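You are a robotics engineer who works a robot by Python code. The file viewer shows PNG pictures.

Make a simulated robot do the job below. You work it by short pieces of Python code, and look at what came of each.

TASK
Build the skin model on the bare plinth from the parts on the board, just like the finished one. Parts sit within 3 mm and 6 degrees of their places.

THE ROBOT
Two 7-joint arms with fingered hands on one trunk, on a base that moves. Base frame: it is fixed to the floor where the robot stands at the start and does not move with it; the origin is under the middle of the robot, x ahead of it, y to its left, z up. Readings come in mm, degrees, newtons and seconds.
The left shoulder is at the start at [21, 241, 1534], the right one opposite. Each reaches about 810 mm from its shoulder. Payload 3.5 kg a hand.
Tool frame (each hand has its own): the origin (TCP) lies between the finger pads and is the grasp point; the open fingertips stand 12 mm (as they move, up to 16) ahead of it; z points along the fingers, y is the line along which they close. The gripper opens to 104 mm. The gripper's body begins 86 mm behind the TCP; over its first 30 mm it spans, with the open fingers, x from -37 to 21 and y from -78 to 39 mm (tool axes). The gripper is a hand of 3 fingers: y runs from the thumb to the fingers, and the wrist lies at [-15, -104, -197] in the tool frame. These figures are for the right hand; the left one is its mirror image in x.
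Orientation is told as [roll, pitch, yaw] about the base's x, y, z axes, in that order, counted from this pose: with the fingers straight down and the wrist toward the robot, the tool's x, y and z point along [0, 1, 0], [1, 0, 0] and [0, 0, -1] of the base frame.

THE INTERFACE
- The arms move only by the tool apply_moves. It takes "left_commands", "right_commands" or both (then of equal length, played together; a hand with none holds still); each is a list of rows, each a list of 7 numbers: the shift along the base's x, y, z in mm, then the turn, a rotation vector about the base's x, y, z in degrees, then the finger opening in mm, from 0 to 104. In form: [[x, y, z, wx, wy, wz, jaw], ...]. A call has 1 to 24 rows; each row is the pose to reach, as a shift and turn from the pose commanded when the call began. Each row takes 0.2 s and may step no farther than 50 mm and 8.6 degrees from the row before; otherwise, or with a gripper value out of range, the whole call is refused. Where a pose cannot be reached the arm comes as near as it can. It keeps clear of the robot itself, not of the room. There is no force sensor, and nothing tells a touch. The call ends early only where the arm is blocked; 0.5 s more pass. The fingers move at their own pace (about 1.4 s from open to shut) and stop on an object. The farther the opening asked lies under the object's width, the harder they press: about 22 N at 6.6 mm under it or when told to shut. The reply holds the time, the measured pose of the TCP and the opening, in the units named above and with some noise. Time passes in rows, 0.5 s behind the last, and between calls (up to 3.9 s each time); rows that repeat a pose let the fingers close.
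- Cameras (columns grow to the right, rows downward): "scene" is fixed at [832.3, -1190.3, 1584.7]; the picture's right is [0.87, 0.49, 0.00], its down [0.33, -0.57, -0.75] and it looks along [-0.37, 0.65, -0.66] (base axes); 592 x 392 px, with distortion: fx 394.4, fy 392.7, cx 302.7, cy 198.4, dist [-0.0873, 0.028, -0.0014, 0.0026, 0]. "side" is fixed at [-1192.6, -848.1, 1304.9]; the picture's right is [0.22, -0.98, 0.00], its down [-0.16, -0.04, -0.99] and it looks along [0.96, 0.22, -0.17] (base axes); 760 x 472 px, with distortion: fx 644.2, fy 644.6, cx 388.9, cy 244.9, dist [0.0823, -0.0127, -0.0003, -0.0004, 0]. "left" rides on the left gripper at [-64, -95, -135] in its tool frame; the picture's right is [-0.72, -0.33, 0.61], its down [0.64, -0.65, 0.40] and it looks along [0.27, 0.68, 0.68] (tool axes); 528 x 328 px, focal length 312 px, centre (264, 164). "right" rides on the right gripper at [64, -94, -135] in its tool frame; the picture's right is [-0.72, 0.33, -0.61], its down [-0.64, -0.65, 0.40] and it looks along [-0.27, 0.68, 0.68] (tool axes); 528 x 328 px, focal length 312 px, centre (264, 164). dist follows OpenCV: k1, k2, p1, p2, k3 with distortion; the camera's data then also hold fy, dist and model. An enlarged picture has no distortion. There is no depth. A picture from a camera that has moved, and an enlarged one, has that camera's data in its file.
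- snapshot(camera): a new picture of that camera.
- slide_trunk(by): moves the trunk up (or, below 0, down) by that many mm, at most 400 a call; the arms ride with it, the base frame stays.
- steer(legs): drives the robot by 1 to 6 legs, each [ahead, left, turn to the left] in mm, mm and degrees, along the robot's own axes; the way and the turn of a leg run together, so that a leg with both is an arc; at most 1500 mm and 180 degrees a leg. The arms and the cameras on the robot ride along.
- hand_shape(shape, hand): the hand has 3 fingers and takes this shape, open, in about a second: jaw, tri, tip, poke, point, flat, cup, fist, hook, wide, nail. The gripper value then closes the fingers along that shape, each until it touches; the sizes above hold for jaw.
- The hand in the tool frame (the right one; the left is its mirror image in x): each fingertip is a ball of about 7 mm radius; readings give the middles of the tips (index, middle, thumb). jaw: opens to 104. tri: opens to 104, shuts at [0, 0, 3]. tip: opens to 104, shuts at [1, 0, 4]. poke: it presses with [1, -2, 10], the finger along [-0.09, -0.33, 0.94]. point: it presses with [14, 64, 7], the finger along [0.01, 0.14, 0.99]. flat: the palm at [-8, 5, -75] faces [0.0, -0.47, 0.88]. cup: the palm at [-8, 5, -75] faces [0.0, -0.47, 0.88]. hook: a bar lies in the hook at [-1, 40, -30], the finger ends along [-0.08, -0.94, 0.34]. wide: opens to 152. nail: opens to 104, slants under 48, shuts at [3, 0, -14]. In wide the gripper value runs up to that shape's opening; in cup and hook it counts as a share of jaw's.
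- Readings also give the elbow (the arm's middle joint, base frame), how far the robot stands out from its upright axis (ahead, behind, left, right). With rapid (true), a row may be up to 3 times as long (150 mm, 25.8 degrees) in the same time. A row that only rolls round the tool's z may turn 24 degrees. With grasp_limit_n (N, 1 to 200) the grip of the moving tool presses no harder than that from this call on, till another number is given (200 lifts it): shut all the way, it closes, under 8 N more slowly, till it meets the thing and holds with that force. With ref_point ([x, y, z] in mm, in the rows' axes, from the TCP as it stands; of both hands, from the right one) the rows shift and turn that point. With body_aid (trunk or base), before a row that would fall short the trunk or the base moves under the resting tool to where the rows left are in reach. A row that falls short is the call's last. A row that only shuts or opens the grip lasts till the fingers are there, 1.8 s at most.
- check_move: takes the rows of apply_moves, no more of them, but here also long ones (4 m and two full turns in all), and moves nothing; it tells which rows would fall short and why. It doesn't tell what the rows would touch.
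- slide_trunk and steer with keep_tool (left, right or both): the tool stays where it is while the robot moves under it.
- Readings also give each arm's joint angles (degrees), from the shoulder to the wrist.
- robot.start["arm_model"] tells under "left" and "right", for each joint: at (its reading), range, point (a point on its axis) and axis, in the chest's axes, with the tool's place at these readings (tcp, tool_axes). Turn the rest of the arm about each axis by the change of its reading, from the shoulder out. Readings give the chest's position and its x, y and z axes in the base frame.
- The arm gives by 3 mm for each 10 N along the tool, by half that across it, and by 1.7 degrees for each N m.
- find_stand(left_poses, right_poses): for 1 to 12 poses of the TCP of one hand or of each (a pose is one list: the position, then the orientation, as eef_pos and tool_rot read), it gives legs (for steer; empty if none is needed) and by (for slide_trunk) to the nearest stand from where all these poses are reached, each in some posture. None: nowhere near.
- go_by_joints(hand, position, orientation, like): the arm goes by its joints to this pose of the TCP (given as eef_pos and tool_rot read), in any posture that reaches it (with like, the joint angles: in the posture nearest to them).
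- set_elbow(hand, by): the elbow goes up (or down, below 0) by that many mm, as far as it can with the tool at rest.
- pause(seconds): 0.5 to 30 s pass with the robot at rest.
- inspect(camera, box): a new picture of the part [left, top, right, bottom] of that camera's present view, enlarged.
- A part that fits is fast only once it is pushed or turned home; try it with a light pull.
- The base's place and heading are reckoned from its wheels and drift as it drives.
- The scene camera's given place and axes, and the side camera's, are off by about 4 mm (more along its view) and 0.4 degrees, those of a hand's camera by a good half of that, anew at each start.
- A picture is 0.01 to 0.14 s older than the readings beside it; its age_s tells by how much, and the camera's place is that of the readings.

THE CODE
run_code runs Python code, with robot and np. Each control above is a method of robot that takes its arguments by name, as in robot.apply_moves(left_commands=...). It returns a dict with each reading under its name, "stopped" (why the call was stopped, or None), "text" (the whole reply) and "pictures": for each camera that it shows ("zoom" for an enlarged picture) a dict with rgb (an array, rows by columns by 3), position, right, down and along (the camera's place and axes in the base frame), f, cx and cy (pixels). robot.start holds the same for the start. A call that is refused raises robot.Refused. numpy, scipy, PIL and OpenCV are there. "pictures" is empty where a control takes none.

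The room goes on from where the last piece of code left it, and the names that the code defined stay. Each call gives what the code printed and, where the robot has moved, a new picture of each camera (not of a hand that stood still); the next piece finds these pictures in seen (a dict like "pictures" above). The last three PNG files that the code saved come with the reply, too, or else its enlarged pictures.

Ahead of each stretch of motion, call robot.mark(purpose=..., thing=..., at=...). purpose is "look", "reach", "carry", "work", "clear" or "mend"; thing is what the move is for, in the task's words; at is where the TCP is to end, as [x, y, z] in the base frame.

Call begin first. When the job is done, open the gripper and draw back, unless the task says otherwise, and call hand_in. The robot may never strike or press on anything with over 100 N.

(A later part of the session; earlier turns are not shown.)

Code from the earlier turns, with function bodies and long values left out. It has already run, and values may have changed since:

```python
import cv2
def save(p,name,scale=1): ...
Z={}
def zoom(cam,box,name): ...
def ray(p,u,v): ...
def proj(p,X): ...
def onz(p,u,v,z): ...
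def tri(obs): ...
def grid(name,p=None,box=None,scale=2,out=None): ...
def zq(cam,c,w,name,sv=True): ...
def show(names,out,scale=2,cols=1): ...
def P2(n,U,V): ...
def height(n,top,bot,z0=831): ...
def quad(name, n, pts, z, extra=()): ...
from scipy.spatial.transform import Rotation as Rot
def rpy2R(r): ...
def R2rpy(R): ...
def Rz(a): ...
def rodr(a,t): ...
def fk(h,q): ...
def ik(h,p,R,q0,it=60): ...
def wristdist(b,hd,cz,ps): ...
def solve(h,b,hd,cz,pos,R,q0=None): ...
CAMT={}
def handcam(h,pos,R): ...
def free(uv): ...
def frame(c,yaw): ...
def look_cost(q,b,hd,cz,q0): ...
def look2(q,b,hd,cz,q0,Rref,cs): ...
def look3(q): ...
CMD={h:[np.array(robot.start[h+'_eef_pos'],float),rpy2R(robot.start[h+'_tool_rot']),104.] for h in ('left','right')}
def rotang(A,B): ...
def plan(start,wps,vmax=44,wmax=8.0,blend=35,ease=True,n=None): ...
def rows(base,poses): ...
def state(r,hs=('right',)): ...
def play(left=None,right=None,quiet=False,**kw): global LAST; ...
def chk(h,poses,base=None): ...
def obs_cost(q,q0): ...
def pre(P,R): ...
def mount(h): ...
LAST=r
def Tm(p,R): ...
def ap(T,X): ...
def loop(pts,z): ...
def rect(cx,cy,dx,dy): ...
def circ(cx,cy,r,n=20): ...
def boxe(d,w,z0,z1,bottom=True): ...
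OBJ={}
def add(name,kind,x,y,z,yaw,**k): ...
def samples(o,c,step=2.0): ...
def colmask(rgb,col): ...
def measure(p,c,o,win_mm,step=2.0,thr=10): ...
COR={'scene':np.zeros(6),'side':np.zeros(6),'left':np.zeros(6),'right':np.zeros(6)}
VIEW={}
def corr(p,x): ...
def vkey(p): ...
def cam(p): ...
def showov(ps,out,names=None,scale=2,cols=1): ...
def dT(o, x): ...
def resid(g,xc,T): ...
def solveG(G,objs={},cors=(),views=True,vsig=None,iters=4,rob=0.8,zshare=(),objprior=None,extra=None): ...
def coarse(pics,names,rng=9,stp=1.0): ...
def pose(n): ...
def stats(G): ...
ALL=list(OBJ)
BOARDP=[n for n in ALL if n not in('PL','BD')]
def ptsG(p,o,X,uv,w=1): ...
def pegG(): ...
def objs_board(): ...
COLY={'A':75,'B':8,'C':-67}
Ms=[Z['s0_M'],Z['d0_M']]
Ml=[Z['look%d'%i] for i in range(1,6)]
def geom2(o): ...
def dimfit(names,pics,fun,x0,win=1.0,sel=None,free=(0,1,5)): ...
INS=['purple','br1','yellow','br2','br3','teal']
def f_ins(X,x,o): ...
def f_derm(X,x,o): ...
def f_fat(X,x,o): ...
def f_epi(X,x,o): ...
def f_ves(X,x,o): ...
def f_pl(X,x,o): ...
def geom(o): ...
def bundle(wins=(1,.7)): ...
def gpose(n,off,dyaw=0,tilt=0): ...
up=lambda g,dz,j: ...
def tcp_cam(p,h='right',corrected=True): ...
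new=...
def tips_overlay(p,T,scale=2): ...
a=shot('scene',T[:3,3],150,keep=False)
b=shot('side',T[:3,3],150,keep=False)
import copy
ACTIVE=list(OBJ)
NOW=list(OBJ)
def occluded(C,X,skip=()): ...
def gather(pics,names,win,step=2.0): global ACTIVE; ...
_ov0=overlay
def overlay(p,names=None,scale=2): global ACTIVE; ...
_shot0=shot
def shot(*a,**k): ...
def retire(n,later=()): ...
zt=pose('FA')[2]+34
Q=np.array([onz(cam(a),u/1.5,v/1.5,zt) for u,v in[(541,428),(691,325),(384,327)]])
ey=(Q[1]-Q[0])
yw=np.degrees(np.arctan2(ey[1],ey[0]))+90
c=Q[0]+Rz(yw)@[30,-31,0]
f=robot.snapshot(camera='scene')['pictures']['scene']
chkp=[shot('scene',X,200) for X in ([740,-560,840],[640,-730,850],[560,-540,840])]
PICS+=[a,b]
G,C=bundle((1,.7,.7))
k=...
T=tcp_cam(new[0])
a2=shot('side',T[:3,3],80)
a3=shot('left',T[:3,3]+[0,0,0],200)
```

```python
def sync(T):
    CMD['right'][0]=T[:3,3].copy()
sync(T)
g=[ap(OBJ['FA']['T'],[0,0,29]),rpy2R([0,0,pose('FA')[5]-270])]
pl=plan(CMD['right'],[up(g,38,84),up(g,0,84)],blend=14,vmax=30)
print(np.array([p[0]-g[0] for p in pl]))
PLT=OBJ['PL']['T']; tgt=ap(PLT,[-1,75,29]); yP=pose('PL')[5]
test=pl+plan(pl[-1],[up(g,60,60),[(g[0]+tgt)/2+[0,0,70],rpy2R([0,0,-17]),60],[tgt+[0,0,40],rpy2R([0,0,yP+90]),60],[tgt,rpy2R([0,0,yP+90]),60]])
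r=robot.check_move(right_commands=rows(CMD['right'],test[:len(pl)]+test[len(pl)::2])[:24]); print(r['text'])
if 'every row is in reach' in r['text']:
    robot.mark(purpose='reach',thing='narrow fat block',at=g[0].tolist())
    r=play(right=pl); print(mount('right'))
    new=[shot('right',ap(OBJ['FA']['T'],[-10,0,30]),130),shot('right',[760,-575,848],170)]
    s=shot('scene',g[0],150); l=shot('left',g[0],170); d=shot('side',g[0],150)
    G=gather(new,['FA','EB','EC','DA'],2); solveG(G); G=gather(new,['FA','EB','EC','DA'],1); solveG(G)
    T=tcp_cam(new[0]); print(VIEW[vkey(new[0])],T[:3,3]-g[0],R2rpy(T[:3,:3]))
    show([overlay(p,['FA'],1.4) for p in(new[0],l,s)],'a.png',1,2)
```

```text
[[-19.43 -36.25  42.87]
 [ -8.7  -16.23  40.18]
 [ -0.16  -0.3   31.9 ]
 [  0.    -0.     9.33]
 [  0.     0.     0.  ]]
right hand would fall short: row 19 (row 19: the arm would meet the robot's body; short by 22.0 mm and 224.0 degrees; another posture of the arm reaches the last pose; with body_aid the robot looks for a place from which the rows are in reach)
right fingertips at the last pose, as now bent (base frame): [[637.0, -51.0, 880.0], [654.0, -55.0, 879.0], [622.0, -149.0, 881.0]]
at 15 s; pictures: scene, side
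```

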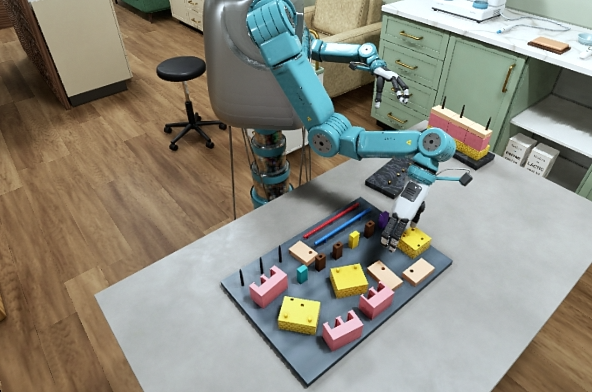

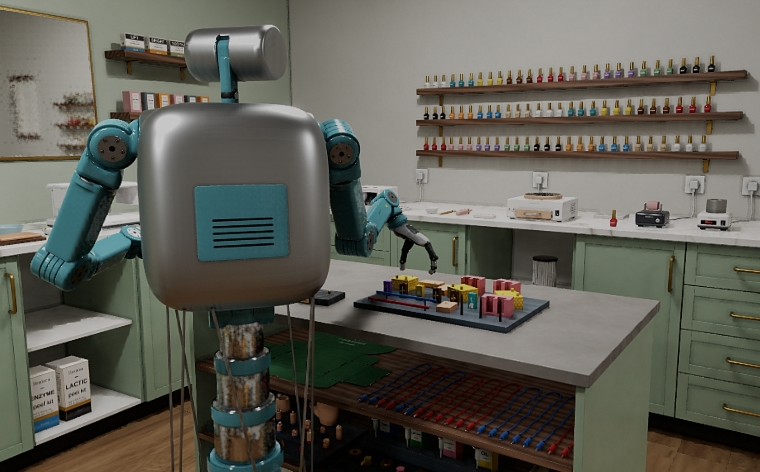

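```python
def rows(base,poses):
    out=[];prev=np.zeros(3)
    for p in poses:
        v=np.degrees(Rot.from_matrix(p[1]@base[1].T).as_rotvec()); a=np.linalg.norm(v)
        if a>1e-6:
            v2=v*(a-360)/a
            if np.linalg.norm(v2-prev)<np.linalg.norm(v-prev): v=v2
        prev=v; out.append([float(x) for x in np.r_[p[0]-base[0],v,np.clip(p[2],0,104)]])
    return out
def ok(poses,h='right',verbose=False):
    idx=np.unique(np.linspace(0,len(poses)-1,min(24,len(poses))).round().astype(int))
    r=robot.check_move(**{h+'_commands':rows(CMD[h],[poses[i] for i in idx])}); good='every row is in reach' in r['text']
    if not good or verbose: print(r['text'].split('\n')[0])
    return good
if ok(test):
    robot.mark(purpose='reach',thing='narrow fat block',at=g[0].tolist())
    r=play(right=pl); print(mount('right'))
    new=[shot('right',ap(OBJ['FA']['T'],[-10,0,30]),130),shot('right',[760,-575,848],170)]
    s=shot('scene',g[0],150); l=shot('left',g[0],170); d=shot('side',g[0],150)
    G=gather(new,['FA','EB','EC','DA'],2); solveG(G); G=gather(new,['FA','EB','EC','DA'],1); solveG(G)
    T=tcp_cam(new[0]); print(VIEW[vkey(new[0])],T[:3,3]-g[0],R2rpy(T[:3,:3]))
    show([overlay(p,['FA'],1.4) for p in(new[0],l,s)],'a.png',1,2)
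```

```text
right pos [746.5, -470.4, 861.4] rpy [-0.2, 0.0, -112.5] grip 84.6 q [38.6, 10.1, 31.7, 61.3, -46.3, -106.6, 102.4] | off [-0.02  0.21 -0.28] t 16.5
(array([  64.18,  -94.  , -134.52]), array([-0.02, -0.1 , -0.04]))
[ 0.35  1.03 -0.86  0.02 -0.1  -0.06] [-0.2   0.93 -0.36] [  -0.27    0.04 -112.37]
at 16 s; pictures: scene, right, side, a.png
```

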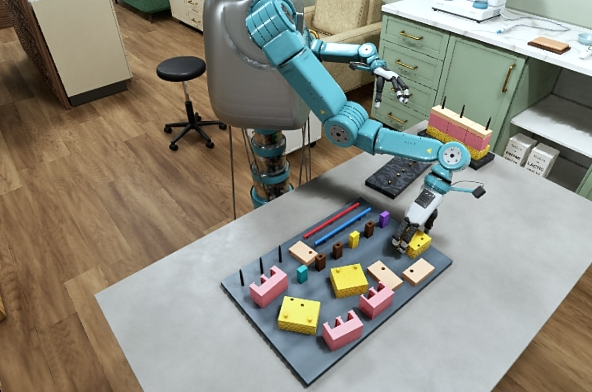

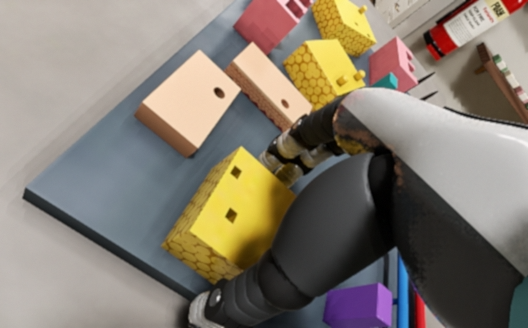

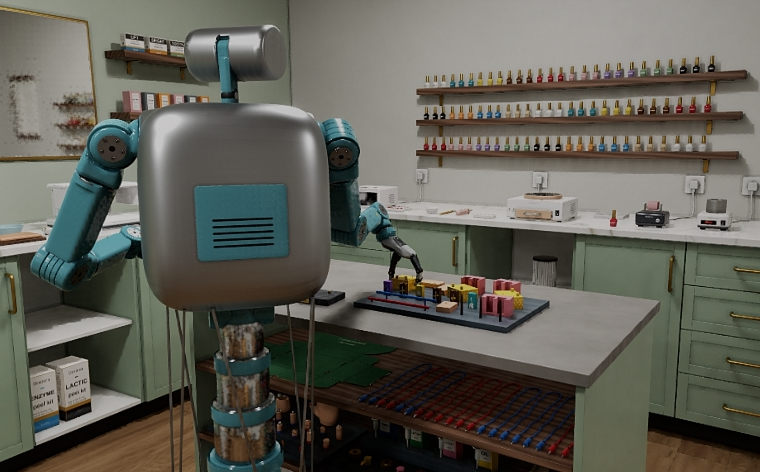

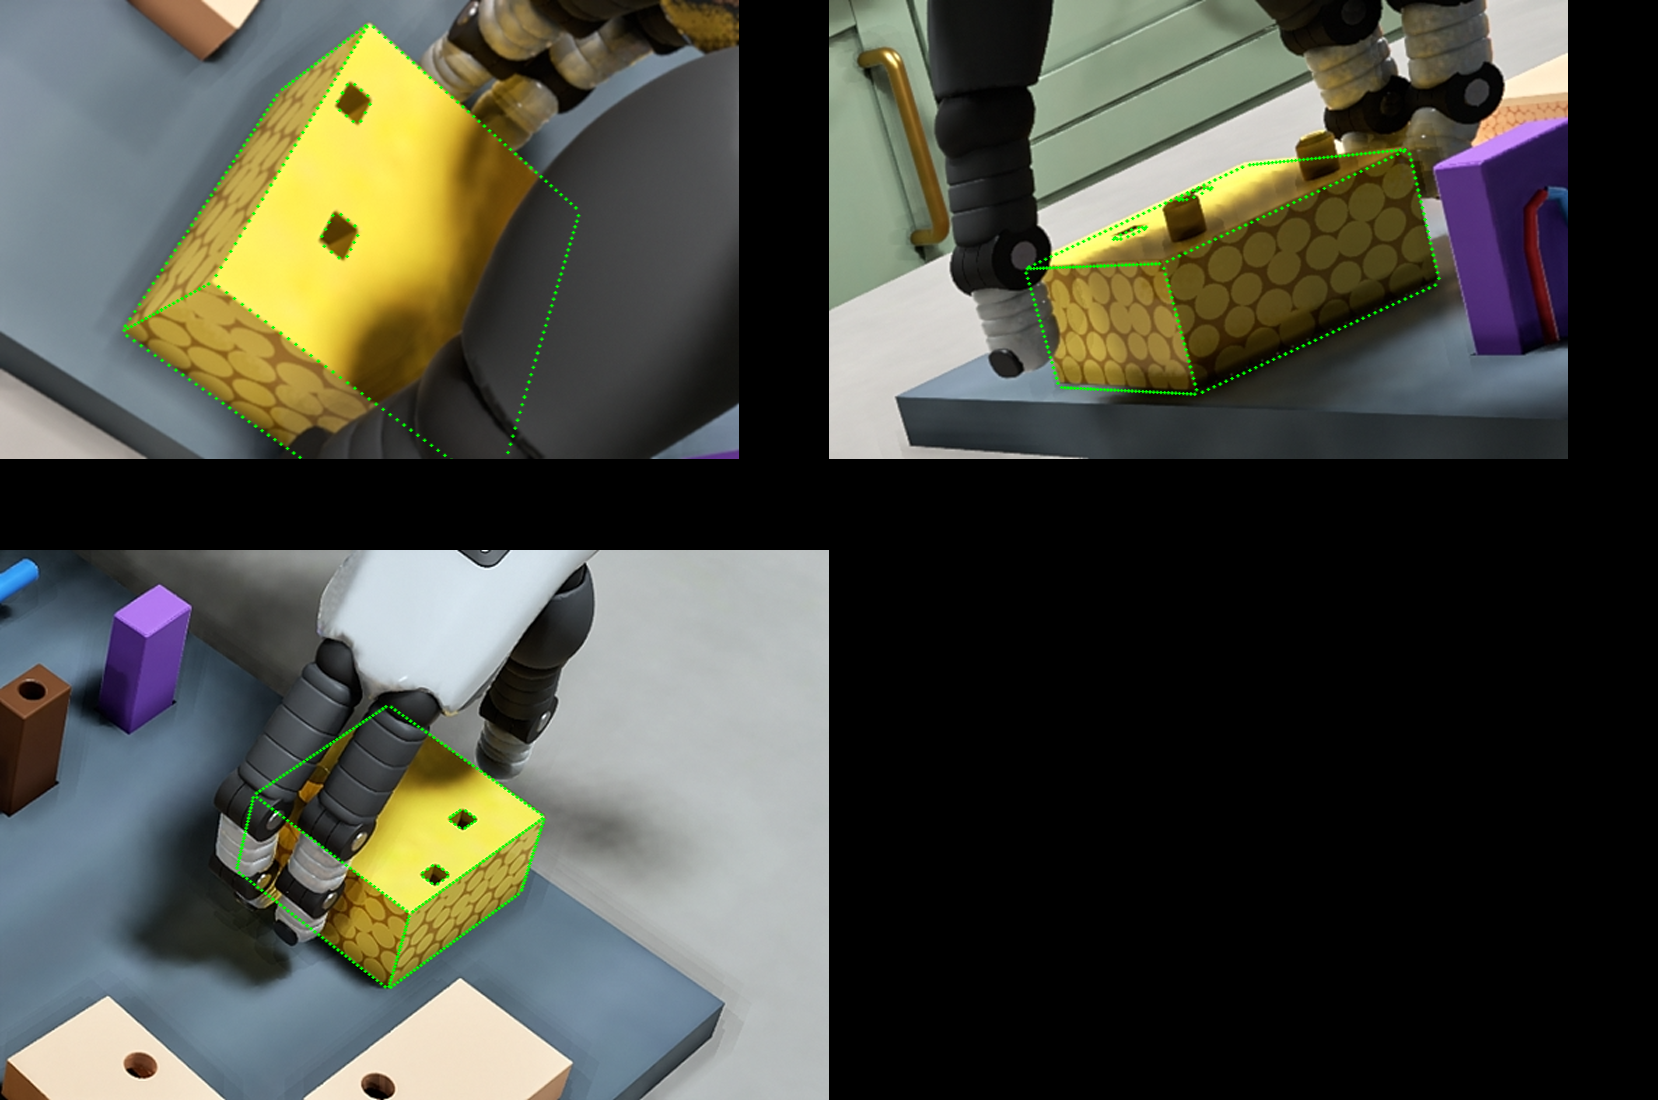

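```python
PICS+=new
def grip(j,**kw):
    return play(right=[[CMD['right'][0].copy(),CMD['right'][1],j]],**kw)
r=grip(52); print(r['right_fingertips'])
def locate(n,pics,refs,sig=[3,3,3,3,3,3],wins=(2.5,1.2,.7),rep=True):
    T0=OBJ[n]['T'].copy()
    for win in wins:
        G=gather(pics,refs+[n],win,step=1.5); C=solveG(G,{n:sig},rob=min(win,1.5),objprior={n:T0})
    if rep: stats([g for g in G if g['o']==n]); print(n,pose(n),'+-',C['o',n])
    return G
new=[shot('right',ap(OBJ['FA']['T'],[-10,0,30]),130),shot('right',[760,-575,848],170),shot('scene',g[0],150),shot('left',g[0],170),shot('left',PLT[:3,3],300),shot('side',g[0],150)]
retire('FA',later=new)
G=locate('FA',new,['EB','EC','DA','PL','purple','BD'])
T=tcp_cam(new[0]); HOLD=np.linalg.inv(T)@OBJ['FA']['T']; print(T[:3,3]-g[0],R2rpy(T[:3,:3])); print(HOLD)
show([overlay(p,['FA'],1.4) for p in(new[0],new[3])],'a.png',1,2)
```

```text
right pos [746.4, -470.9, 861.2] rpy [-0.1, 0.1, -112.3] grip 54.5 q [38.5, 10.1, 31.7, 61.4, -46.2, -106.5, 102.3] | off [-0.12 -0.29 -0.48] t 18.0
[[6.8, 33.0, 4.1], [-11.0, 33.6, 4.1], [0.6, -37.9, 3.6]]
{'z61': '214:0.07', 'z62': '22:0.04', 'z63': '235:0.09', 'z64': '224:0.11', 'z65': '51:0.21', 'z66': '187:0.09'}
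FA [ 747.6  -468.09  832.86   -0.03   -0.08  157.37] +- [0.04 0.04 0.03 0.06 0.05 0.05]
[-0.27  0.46 -0.14] [  -0.26    0.18 -112.3 ]
[[-1.   -0.01 -0.    0.6 ]
 [-0.01  1.   -0.   -2.34]
 [ 0.   -0.   -1.   28.69]
 [ 0.    0.    0.    1.  ]]
at 18 s; pictures: scene, right, side, a.png
```

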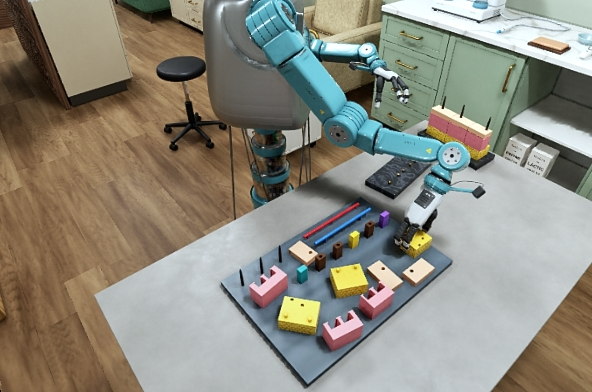

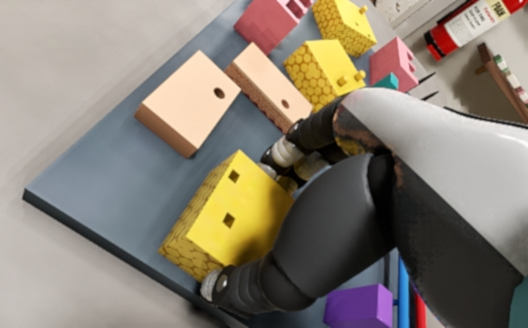

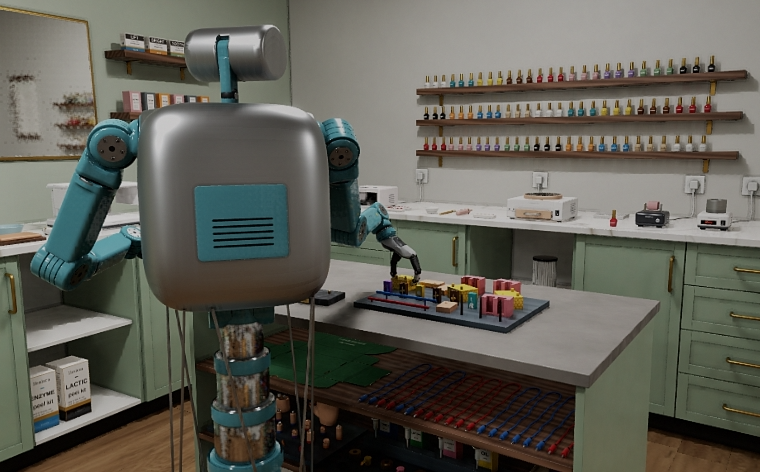

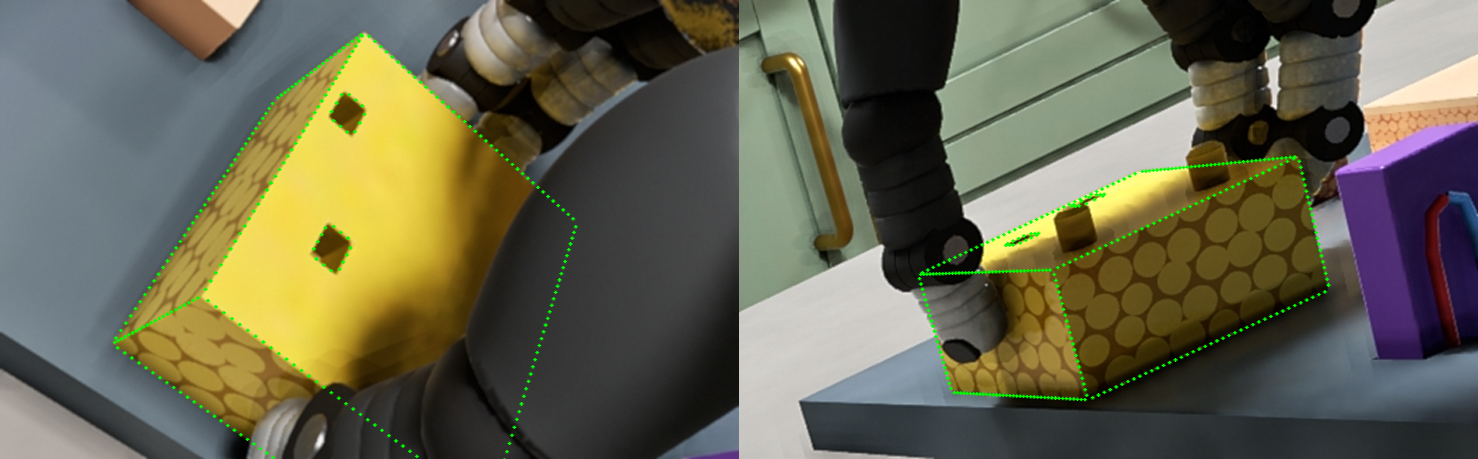

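```python
def Tz(z): return Tm([0,0,z],np.eye(3))
def asp(T,j): return [T[:3,3].copy(),T[:3,:3].copy(),j]
def cmdT(): return Tm(CMD['right'][0],CMD['right'][1])
def yawof(R): return R2rpy(R)[2]
TG={'F'+c:PLT@Tm([-1,COLY[c],0],np.eye(3)) for c in 'ABC'}
H=Tz(17)@TG['FA']@np.linalg.inv(HOLD); j=CMD['right'][2]; c0=CMD['right']
wps=[[c0[0]+[0,0,45],c0[1],j],[(c0[0]+H[:3,3])/2+[0,0,62],rpy2R([0,0,-17]),j],asp(Tz(28)@H,j),asp(H,j)]
pl=plan(c0,wps,blend=30); print(len(pl),np.array([np.r_[p[0],yawof(p[1])] for p in pl])[[0,1,2,3,4,5,-5,-4,-3,-2,-1]])
def refs_now(): return [n for n in NOW]
def look(n,X,size=130,extra=True):
    ps=[shot('right',X,size),shot('scene',X,170),shot('left',X,size+30),shot('left',PLT[:3,3],300)]
    ps.append(robot.snapshot(camera='right')['pictures']['right']); ps[-1].update(cam='right',name='rfull',objs=list(NOW),wt=.5)
    return ps
if ok(pl):
    robot.mark(purpose='carry',thing='narrow fat block',at=(TG['FA']@np.linalg.inv(HOLD))[:3,3].tolist())
    r=play(right=pl)
    ps=look('FA',ap(Tz(17)@TG['FA'],[0,0,10]),150)
    OBJ['FA']['T']=tcp_cam(ps[0],corrected=False)@HOLD
    G=locate('FA',ps,['PL'])
    print('rel',ap(np.linalg.inv(TG['FA']),OBJ['FA']['T'][:3,3]),pose('FA')[3:]-pose('PL')[3:], VIEW[vkey(ps[0])],VIEW[vkey(ps[2])])
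    print(np.linalg.inv(tcp_cam(ps[0]))@OBJ['FA']['T'])
    show([overlay(p,['FA','PL'],1.5) for p in ps[:4]],'a.png',1,2)
```

```text
27 [[ 746.52 -470.61  878.41 -112.31]
 [ 745.07 -465.84  906.73 -109.87]
 [ 740.42 -450.55  909.72 -102.06]
 [ 735.69 -435.02  912.07  -94.12]
 [ 730.97 -419.49  914.42  -86.18]
 [ 726.25 -403.97  916.77  -78.25]
 [ 645.8  -139.44  917.23   56.68]
 [ 641.06 -123.86  915.33   64.61]
 [ 636.32 -108.27  913.43   72.55]
 [ 633.19  -97.97  900.     77.79]
 [ 633.09  -97.65  884.13   77.96]]
right pos [634.3, -98.1, 883.9] rpy [-0.2, 0.2, 78.2] grip 55.6 q [25.2, 22.1, -24.1, 95.1, 43.1, -71.2, -23.4] | off [ 1.21 -0.45 -0.23] t 24.4
{'z67': '197:0.08', 'z68': '265:0.16', 'z69': '285:0.10', 'z70': '292:0.11', 'rfull': '214:0.14'}
FA [634.36 -98.69 855.33  -0.39  -0.28 -12.57] +- [0.05 0.07 0.06 0.06 0.06 0.07]
rel [ 1.95  1.68 16.88] [-0.39 -0.28 -0.2 ] [ 1.29 -0.06  1.45 -0.05  0.11 -0.07] [ 0.61 -0.95 -1.15 -0.07  0.07  0.02]
[[-1.   -0.01 -0.    1.29]
 [-0.01  1.    0.   -3.06]
 [ 0.    0.   -1.   29.07]
 [ 0.    0.    0.    1.  ]]
at 24 s; pictures: scene, right, side, a.png
```

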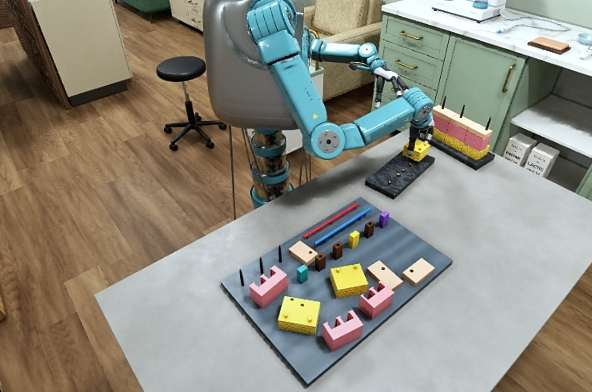

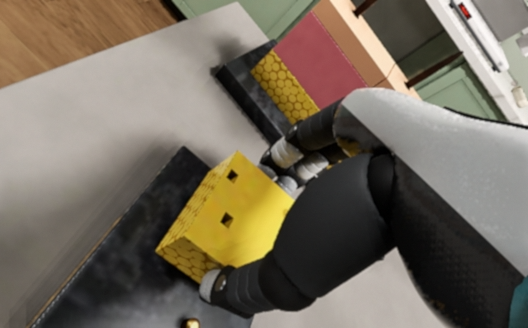

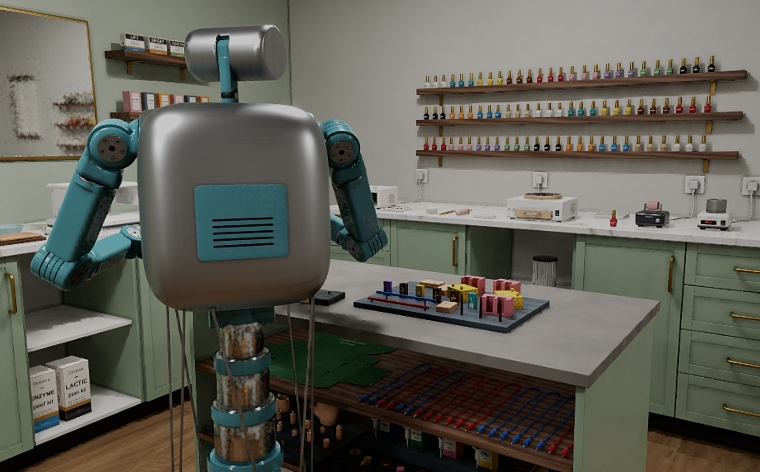

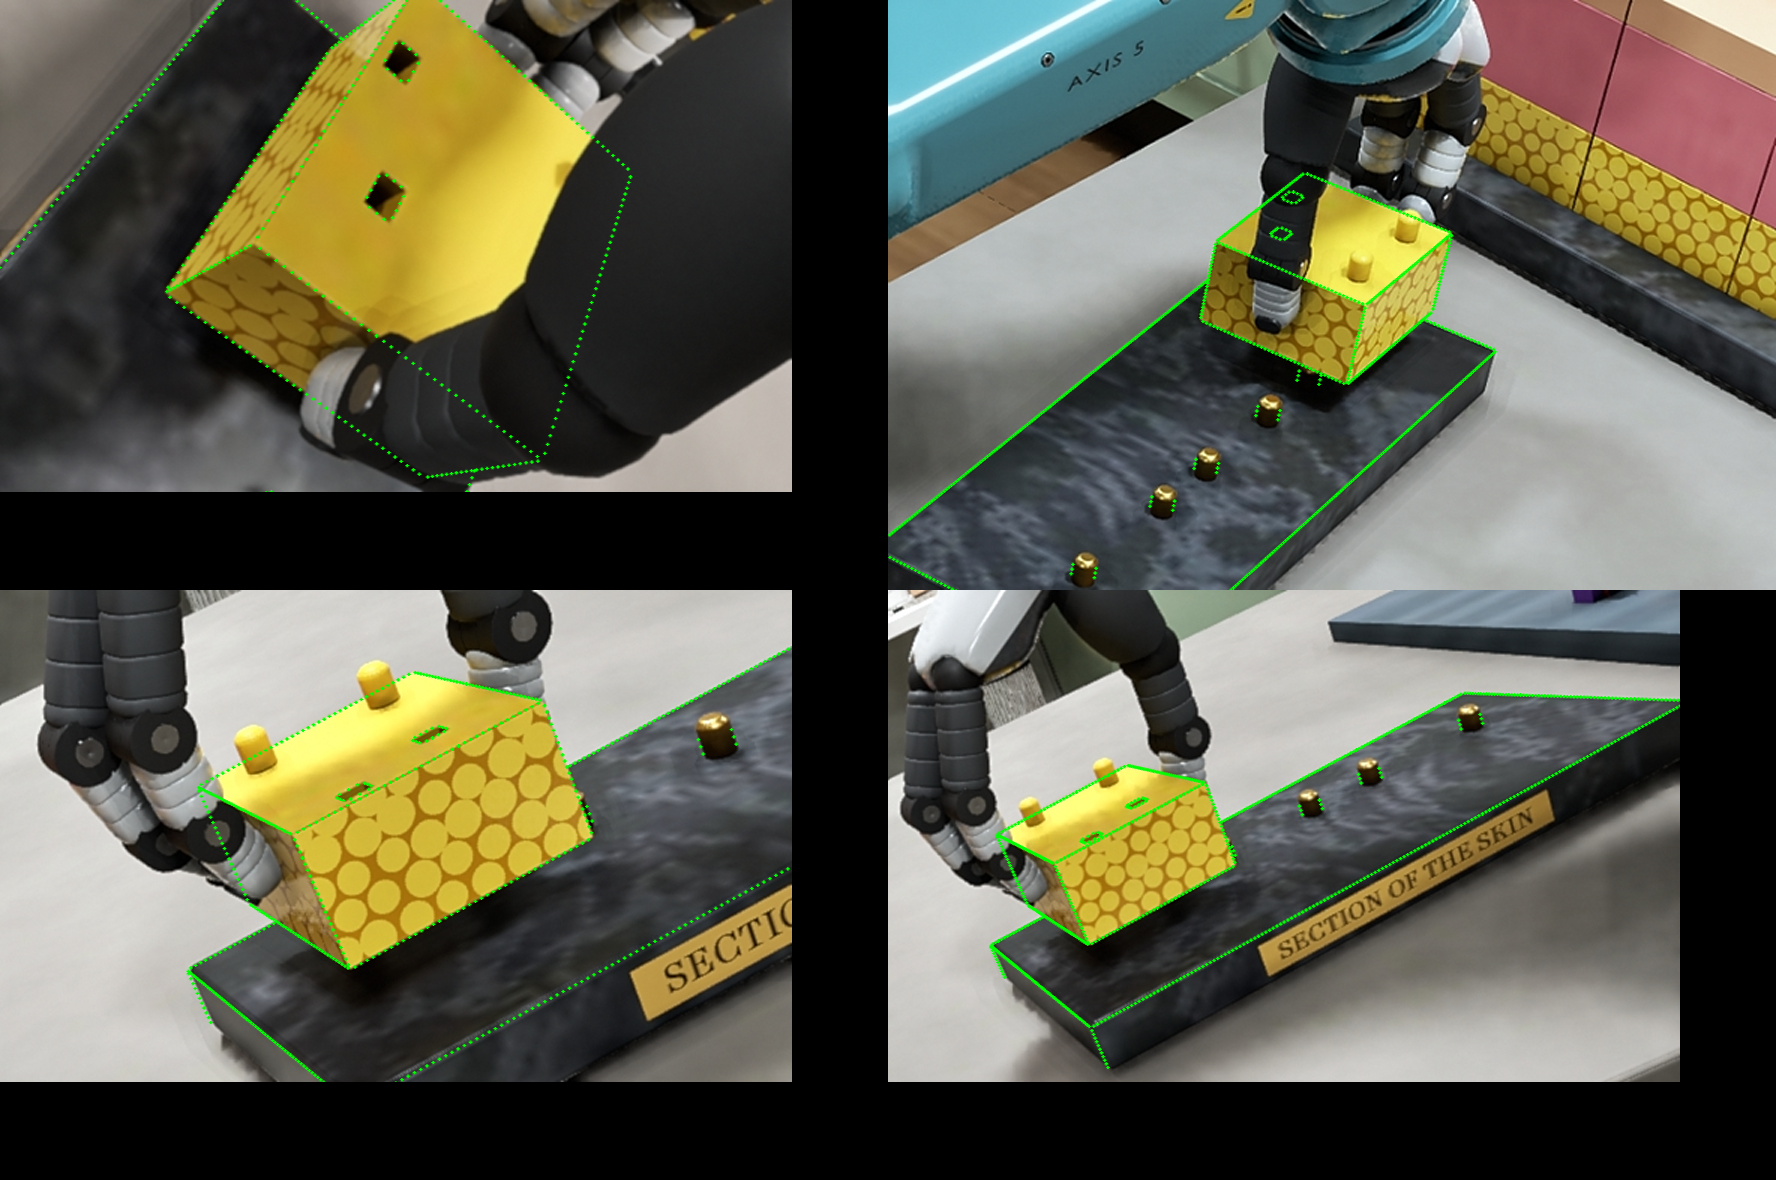

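```python
def rel(n,Tt=None):
    D=np.linalg.inv(TG[n] if Tt is None else Tt)@OBJ[n]['T']; return np.r_[D[:3,3],Rot.from_matrix(D[:3,:3]).as_euler('xyz',degrees=True)]
def cmd_for(n,Tdes): return Tdes@np.linalg.inv(OBJ[n]['T'])@cmdT()
def move_part(n,Ts,nrows=None,vmax=8,**kw):
    """Ts: wanted poses of the held part"""
    j=CMD['right'][2]; wps=[asp(cmd_for(n,T),j) for T in Ts]
    pl=plan(CMD['right'],wps,vmax=vmax,blend=0,n=nrows,ease=nrows is None)
    r=play(right=pl,**kw); OBJ[n]['T']=Ts[-1].copy(); return r
def meas(n,refs,X=None,size=150,out='a.png',sig=[3,3,3,3,3,3],wins=(2.5,1.2,.7),sc=1.3,pics=False):
    X=ap(OBJ[n]['T'],[0,0,10]) if X is None else X
    ps=look(n,X,size); G=locate(n,ps,refs,sig,wins)
    print('rel',rel(n))
    if out: show([overlay(p,[n]+refs,sc) for p in ps[:3]],out,1,2 if pics else 3)
    return ps
r=move_part('FA',[Tz(11.5)@TG['FA']],nrows=2)
ps=meas('FA',['PL'],out=None)
```

```text
right pos [632.5, -100.7, 877.6] rpy [0.0, -0.2, 78.1] grip 55.6 q [24.2, 22.2, -23.9, 95.0, 43.4, -70.1, -24.0] | off [ 1.58 -1.61 -1.16] t 25.2
{'z71': '166:0.10', 'z72': '264:0.16', 'z73': '282:0.09', 'z74': '291:0.11', 'rfull': '202:0.21'}
FA [ 632.18 -100.33  849.48   -0.02   -0.07  -12.4 ] +- [0.05 0.07 0.05 0.07 0.07 0.07]
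rel [ 0.18 -0.39 11.04 -0.02 -0.07 -0.02]
at 25 s; pictures: scene, right, side, 158_zoom.png, 160_zoom.png, 162_zoom.png
```

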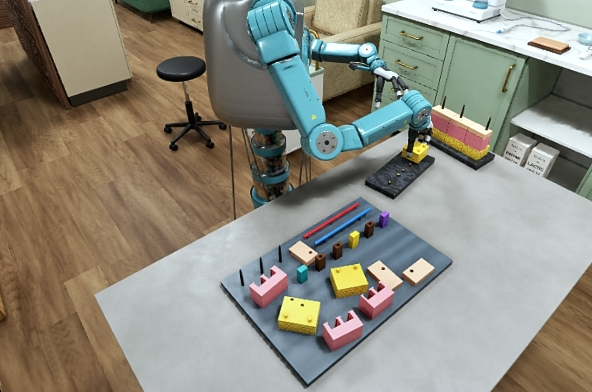

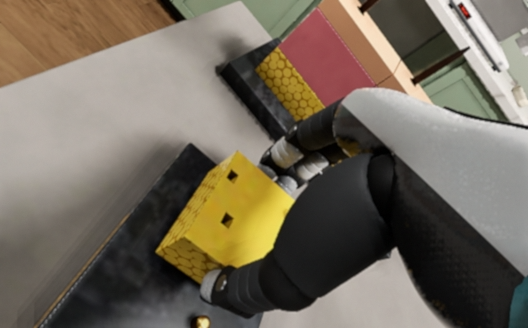

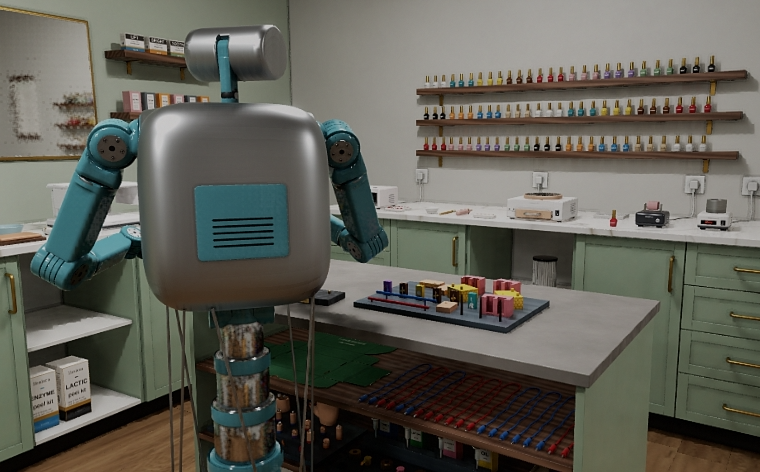

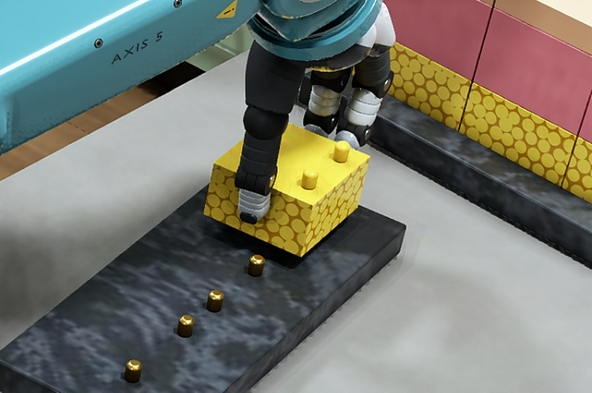

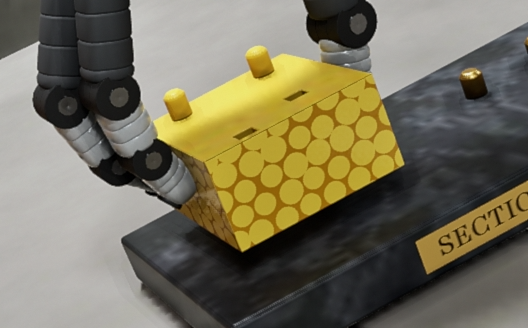

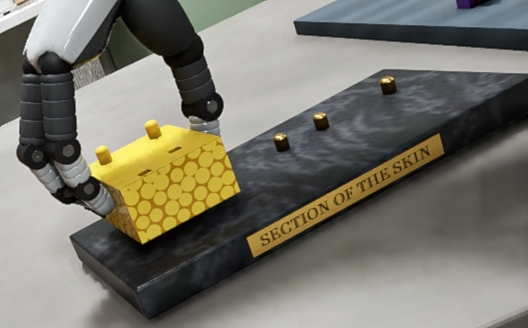

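```python
r=move_part('FA',[Tz(-1)@TG['FA']],nrows=4); OBJ['FA']['T']=TG['FA'].copy()
ps=meas('FA',['PL'],sc=1.1)
```

```text
right pos [631.2, -100.8, 867.6] rpy [0.0, -0.2, 78.0] grip 55.6 q [23.8, 21.9, -24.2, 93.4, 43.2, -68.4, -24.9] | off [ 0.34 -2.11  0.87] t 26.4
{'z75': '197:0.09', 'z76': '262:0.23', 'z77': '276:0.13', 'z78': '280:0.16', 'rfull': '219:0.13'}
FA [ 632.67 -100.14  839.34   -0.01   -0.    -12.41] +- [0.05 0.07 0.05 0.07 0.07 0.07]
rel [ 0.61 -0.11  0.89 -0.01 -0.   -0.04]
at 26 s; pictures: scene, right, side, a.png
```

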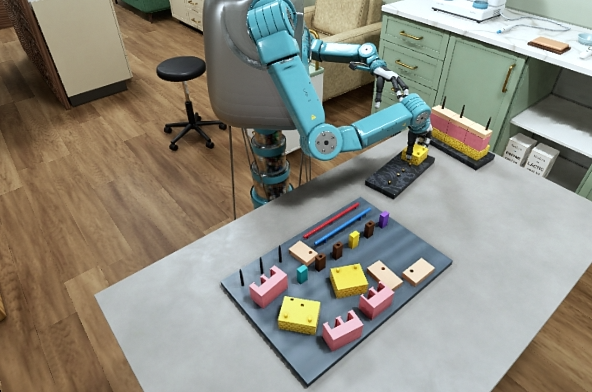

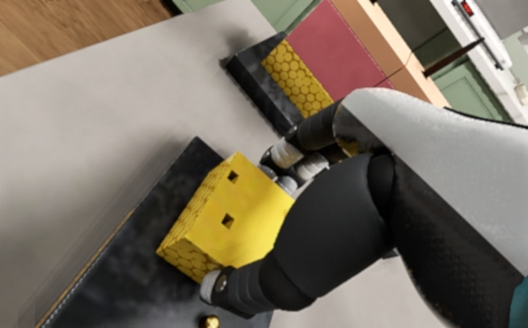

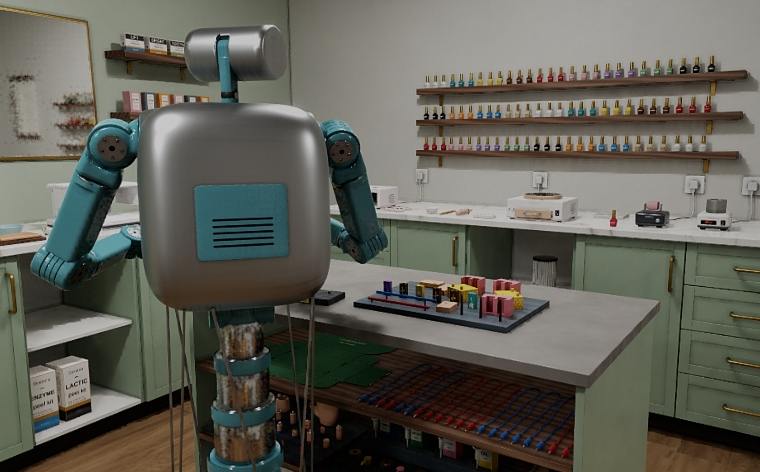

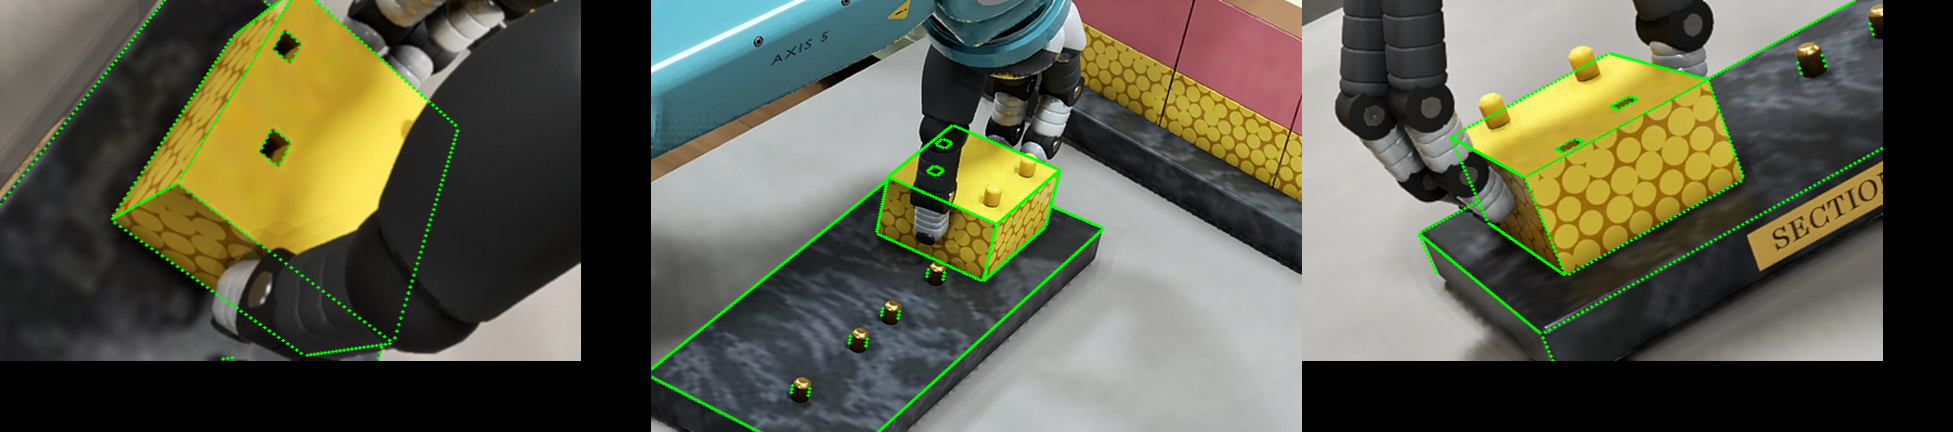

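```python
def hand_spheres(w):
    s=w/2+7; k=(84-w)/30; S=[]
    def chain(pts):
        for (a,ra),(b,rb) in zip(pts,pts[1:]):
            for t in np.linspace(0,1,5): S.append(np.r_[np.array(a)*(1-t)+np.array(b)*t,ra*(1-t)+rb*t])
    for x0,x1 in((6,14),(-11,-14)):
        chain([((x0,s-2,8),7),((x0+(x1-x0)*.1,s+7+2*k,-6),8.5),((x0+(x1-x0)*.45,s+10+6*k,-34+2*k),10),((x1,40,-78),11)])
    chain([((0,-s,7),7.5),((0,-s-3-2*k,-14),9.5),((-3,-(s+36)/2+4,-52),14),((-5,-35,-100),22)])
    return np.array(S)
def clearance(T,w,skip=(),names=None):
    S=hand_spheres(w); Pw=ap(T,S[:,:3]); out={}
    for n in names or NOW:
        o=OBJ[n]
        if n in skip: continue
        Pl=ap(np.linalg.inv(o['T']),Pw); d=1e9
        for lo_,hi_ in o['Bx']:
            e=np.maximum(lo_-Pl,Pl-hi_); d=min(d,(np.linalg.norm(np.maximum(e,0),axis=1)+np.minimum(e.max(1),0)-S[:,3]).min())
        cy=list(o['Cy'])
        if o['kind']=='hair': cy.append(((0,0,-26),(0,0,0),3))
        if o['kind']=='fat': cy+=[((19.5,s*(o['w']/2-14),34),(19.5,s*(o['w']/2-14),41),4) for s in(-1,1)]
        for a,b,r_ in cy:
            a=np.array(a,float);b=np.array(b,float); t=np.clip((Pl-a)@(b-a)/((b-a)@(b-a)),0,1); d=min(d,(np.linalg.norm(Pl-a-t[:,None]*(b-a),axis=1)-r_-S[:,3]).min())
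        if d<12: out[n]=round(float(d),1)
    return out
def gT(n,off,dyaw=0,tilt=0):
    T=OBJ[n]['T']; return Tm(ap(T,off),Rz(pose(n)[5]+dyaw)@rpy2R([0,tilt,0]))
FATX=-0.6
TG={'F'+c:PLT@Tm([FATX,COLY[c],0.9],np.eye(3)) for c in 'ABC'}
for oy in(0,5,8):
  for ox in(0,2):
    Tg=gT('FB',[ox,oy,29],180); print(ox,oy,clearance(Tg,74),clearance(Tz(20)@Tg,74))
Tg=gT('FB',[1,4,29],180); hold=np.linalg.inv(Tg)@OBJ['FB']['T']; Tp=TG['FB']@np.linalg.inv(hold); print(R2rpy(Tg[:3,:3]),R2rpy(Tp[:3,:3]),clearance(Tp,74,skip=['FB']))
c0=CMD['right']
w1=[[c0[0],c0[1],78],[c0[0]+[0,0,45],c0[1],78],[(c0[0]+Tg[:3,3])/2+[0,0,70],rpy2R([0,0,15]),74],asp(Tz(62)@Tg,74),asp(Tz(45)@Tg,74)]
w2=[asp(Tg,74),asp(Tz(65)@Tg,50),[(Tp[:3,3]+Tg[:3,3])/2+[0,0,75],rpy2R([0,0,60]),50],asp(Tz(60)@Tp,50),asp(Tp,50)]
print(ok(plan(c0,w1+w2),verbose=True))
```

```text
0 0 {'FB': 5.0, 'DA': -1.5} {'FB': 6.9, 'DA': 3.9}
2 0 {'FB': 3.0, 'DA': 0.5} {'FB': 5.2, 'DA': 5.5}
0 5 {'FB': 5.0, 'DA': 0.5} {'FB': 6.9, 'DA': 5.6}
2 5 {'FB': 3.0, 'DA': 2.3} {'FB': 5.2, 'DA': 7.2}
0 8 {'FB': 5.0, 'DA': 1.8} {'FB': 6.9, 'DA': 6.8}
2 8 {'FB': 3.0, 'DA': 3.6} {'FB': 5.2, 'DA': 8.4}
[  0.     0.   -47.85] [ -0.    -0.   167.63] {}
every row is in reach
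True
at 26 s; pictures: scene, side
```

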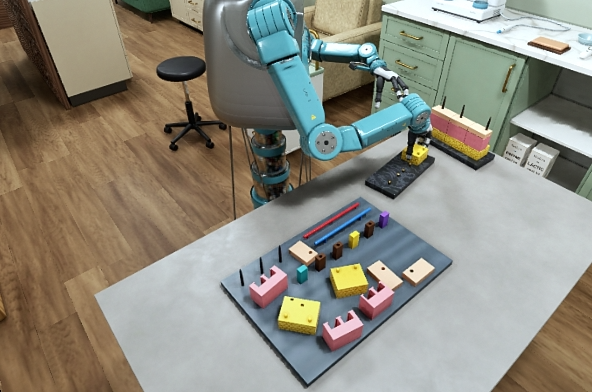

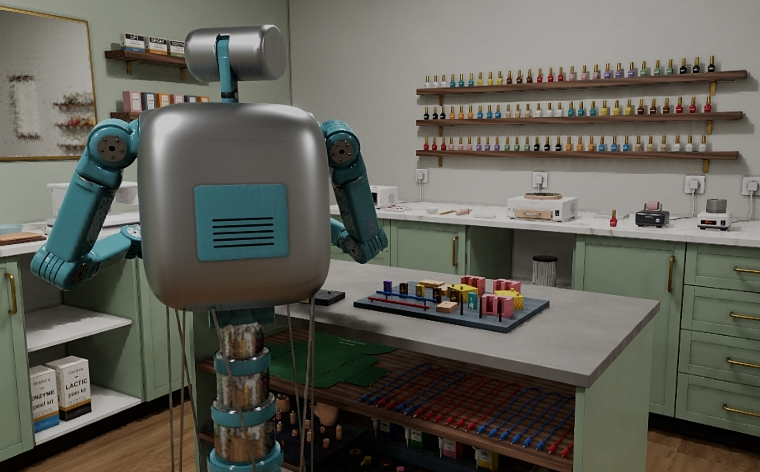

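```python
Tg=gT('FB',[2,8,30.5],180)
robot.mark(purpose='clear',thing='narrow fat block',at=(CMD['right'][0]+[0,0,45]).tolist())
r=grip(74,quiet=True); c0=CMD['right']
robot.mark(purpose='reach',thing='middle fat block',at=Tg[:3,3].tolist())
pl=plan(c0,[[c0[0]+[0,0,48],c0[1],74],[(c0[0]+Tg[:3,3])/2+[0,0,70],rpy2R([0,0,15]),74],asp(Tz(62)@Tg,74),asp(Tz(44)@Tg,74)],blend=25)
r=play(right=pl)
def prefit(n,refs,size=150,out='a.png',sig=[5,5,0,0,0,5],X=None,side=True):
    """at the hover: check the part's place, and find the hand's true pose"""
    X=ap(OBJ[n]['T'],[0,0,20 if OBJ[n]['kind'] in('fat','derm') else 0]) if X is None else X
    ps=[shot('right',X,size),shot('scene',X,170)]+([shot('side',X,150)] if side else [])
    ps.append(robot.snapshot(camera='right')['pictures']['right']); ps[-1].update(cam='right',name='rfull',objs=list(NOW))
    old=pose(n); retire(n,later=ps); locate(n,ps,refs,sig,rep=False); G=gather(ps,[n],.7,1.5); solveG(G,iters=1,views=False); stats(G)
    T=tcp_cam(ps[0]); print(n,'moved',pose(n)-old,'| tcp-cmd',T[:3,3]-CMD['right'][0],R2rpy(T[:3,:3])-R2rpy(CMD['right'][1]),'view',VIEW[vkey(ps[0])])
    if out: show([overlay(p,[n]+refs,1.0) for p in ps[:2]],out,1,2)
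    return ps,T
ps,T=prefit('FB',['DA','EC','EB','DB','FC','BD'])
l=[shot('left',PLT[:3,3],300),shot('scene',PLT[:3,3],250),shot('left',TG['FA'][:3,3],160)]; locate('FA',l,['PL'],[1,1,1,1,1,1],wins=(1.5,.7)); print(rel('FA'))
```

```text
right pos [648.8, -665.1, 908.7] rpy [0.3, 0.2, -47.9] grip 76.5 q [-17.8, 24.3, 50.9, 109.2, 9.8, -81.7, 40.9] | off [ 1.01 -0.65  1.52] t 31.9
{'z79': '216:0.08', 'z80': '282:0.13', 'z81': '224:0.08', 'rfull': '231:0.23'}
FB moved [-0.04  0.01  0.   -0.    0.    0.06] | tcp-cmd [ 0.21 -0.76  0.73] [0.29 0.3  0.14] view [ 0.6  -0.33  0.4  -0.08 -0.12 -0.01]
{'z82': '325:0.12', 'z83': '327:0.13', 'z84': '318:0.06'}
FA [ 632.44 -100.11  839.23   -0.05    0.07  -12.42] +- [0.05 0.06 0.04 0.06 0.06 0.07]
[-0.02 -0.12 -0.12 -0.05  0.07 -0.05]
at 32 s; pictures: scene, right, side, a.png
```

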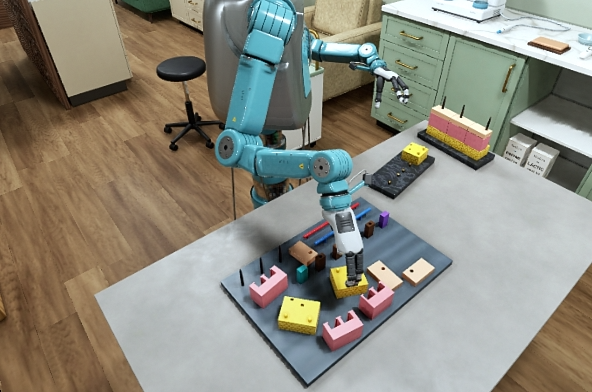

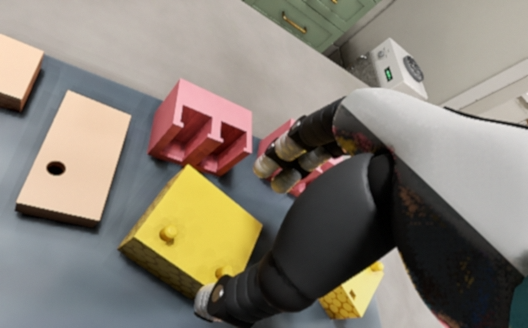

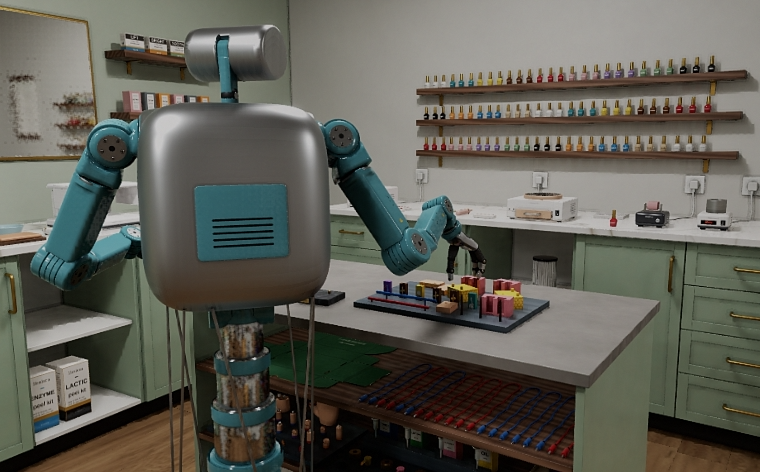

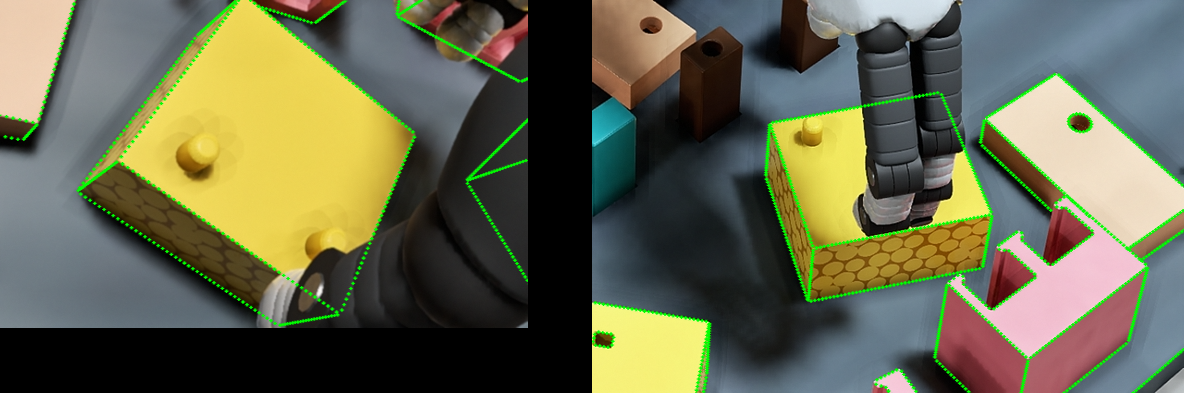

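```python
def descend_grip(n,Tg,T,jaw,refs,vmax=22,size=140,sig=[3,3,1,2,2,3],out='a.png',X=None,**kw):
    global HOLD
    Tc=Tg@np.linalg.inv(T)@cmdT(); j=CMD['right'][2]
    dz=cmdT()[2,3]-Tc[2,3]
    pl=plan(CMD['right'],[asp(Tz(dz*0.6)@Tc,j),asp(Tc,j)],vmax=vmax,blend=0)
    r=play(right=pl+[asp(Tc,jaw)],**kw); print(r['right_fingertips'])
    X=ap(OBJ[n]['T'],[0,0,20 if OBJ[n]['kind'] in('fat','derm') else 0]) if X is None else X
    ps=[shot('right',X,size),shot('scene',X,170),shot('side',X,150)]
    ps.append(robot.snapshot(camera='right')['pictures']['right']); ps[-1].update(cam='right',name='rfull',objs=list(NOW))
    old=pose(n); retire(n,later=ps); locate(n,ps,refs,sig)
    T=tcp_cam(ps[0]); HOLD=np.linalg.inv(T)@OBJ[n]['T']; print('shifted',pose(n)-old,'tcp-want',T[:3,3]-Tg[:3,3]); print('hold',HOLD[:3,3],Rot.from_matrix(HOLD[:3,:3]).as_euler('xyz',degrees=True))
    if out: show([overlay(p,[n]+refs,1.0) for p in ps[:2]],out,1,2)
    return ps
Tg=gT('FB',[2,8,30.5],180)
ps=descend_grip('FB',Tg,T,50,['DA','EC','EB','DB','FC'])
```

```text
right pos [649.8, -664.7, 862.8] rpy [0.1, -0.4, -47.7] grip 52.2 q [-17.0, 21.4, 47.8, 103.1, 6.0, -73.4, 41.8] | off [ 2.26 -1.    0.36] t 34.3
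[[6.4, 34.2, 4.0], [-10.9, 33.8, 3.8], [-0.5, -36.0, 2.8]]
{'z85': '160:0.08', 'z86': '246:0.10', 'z87': '195:0.12', 'rfull': '181:0.14'}
FB [ 653.94 -658.8   832.75    0.22    0.09  130.77] +- [0.04 0.05 0.04 0.07 0.06 0.05]
shifted [-1.08  1.76  0.07  0.22  0.09 -1.45] tcp-want [ 1.08 -0.08 -0.16]
hold [ 7.56 -0.91 30.28] [-179.64    0.1   -88.49]
at 34 s; pictures: scene, right, side, a.png
```

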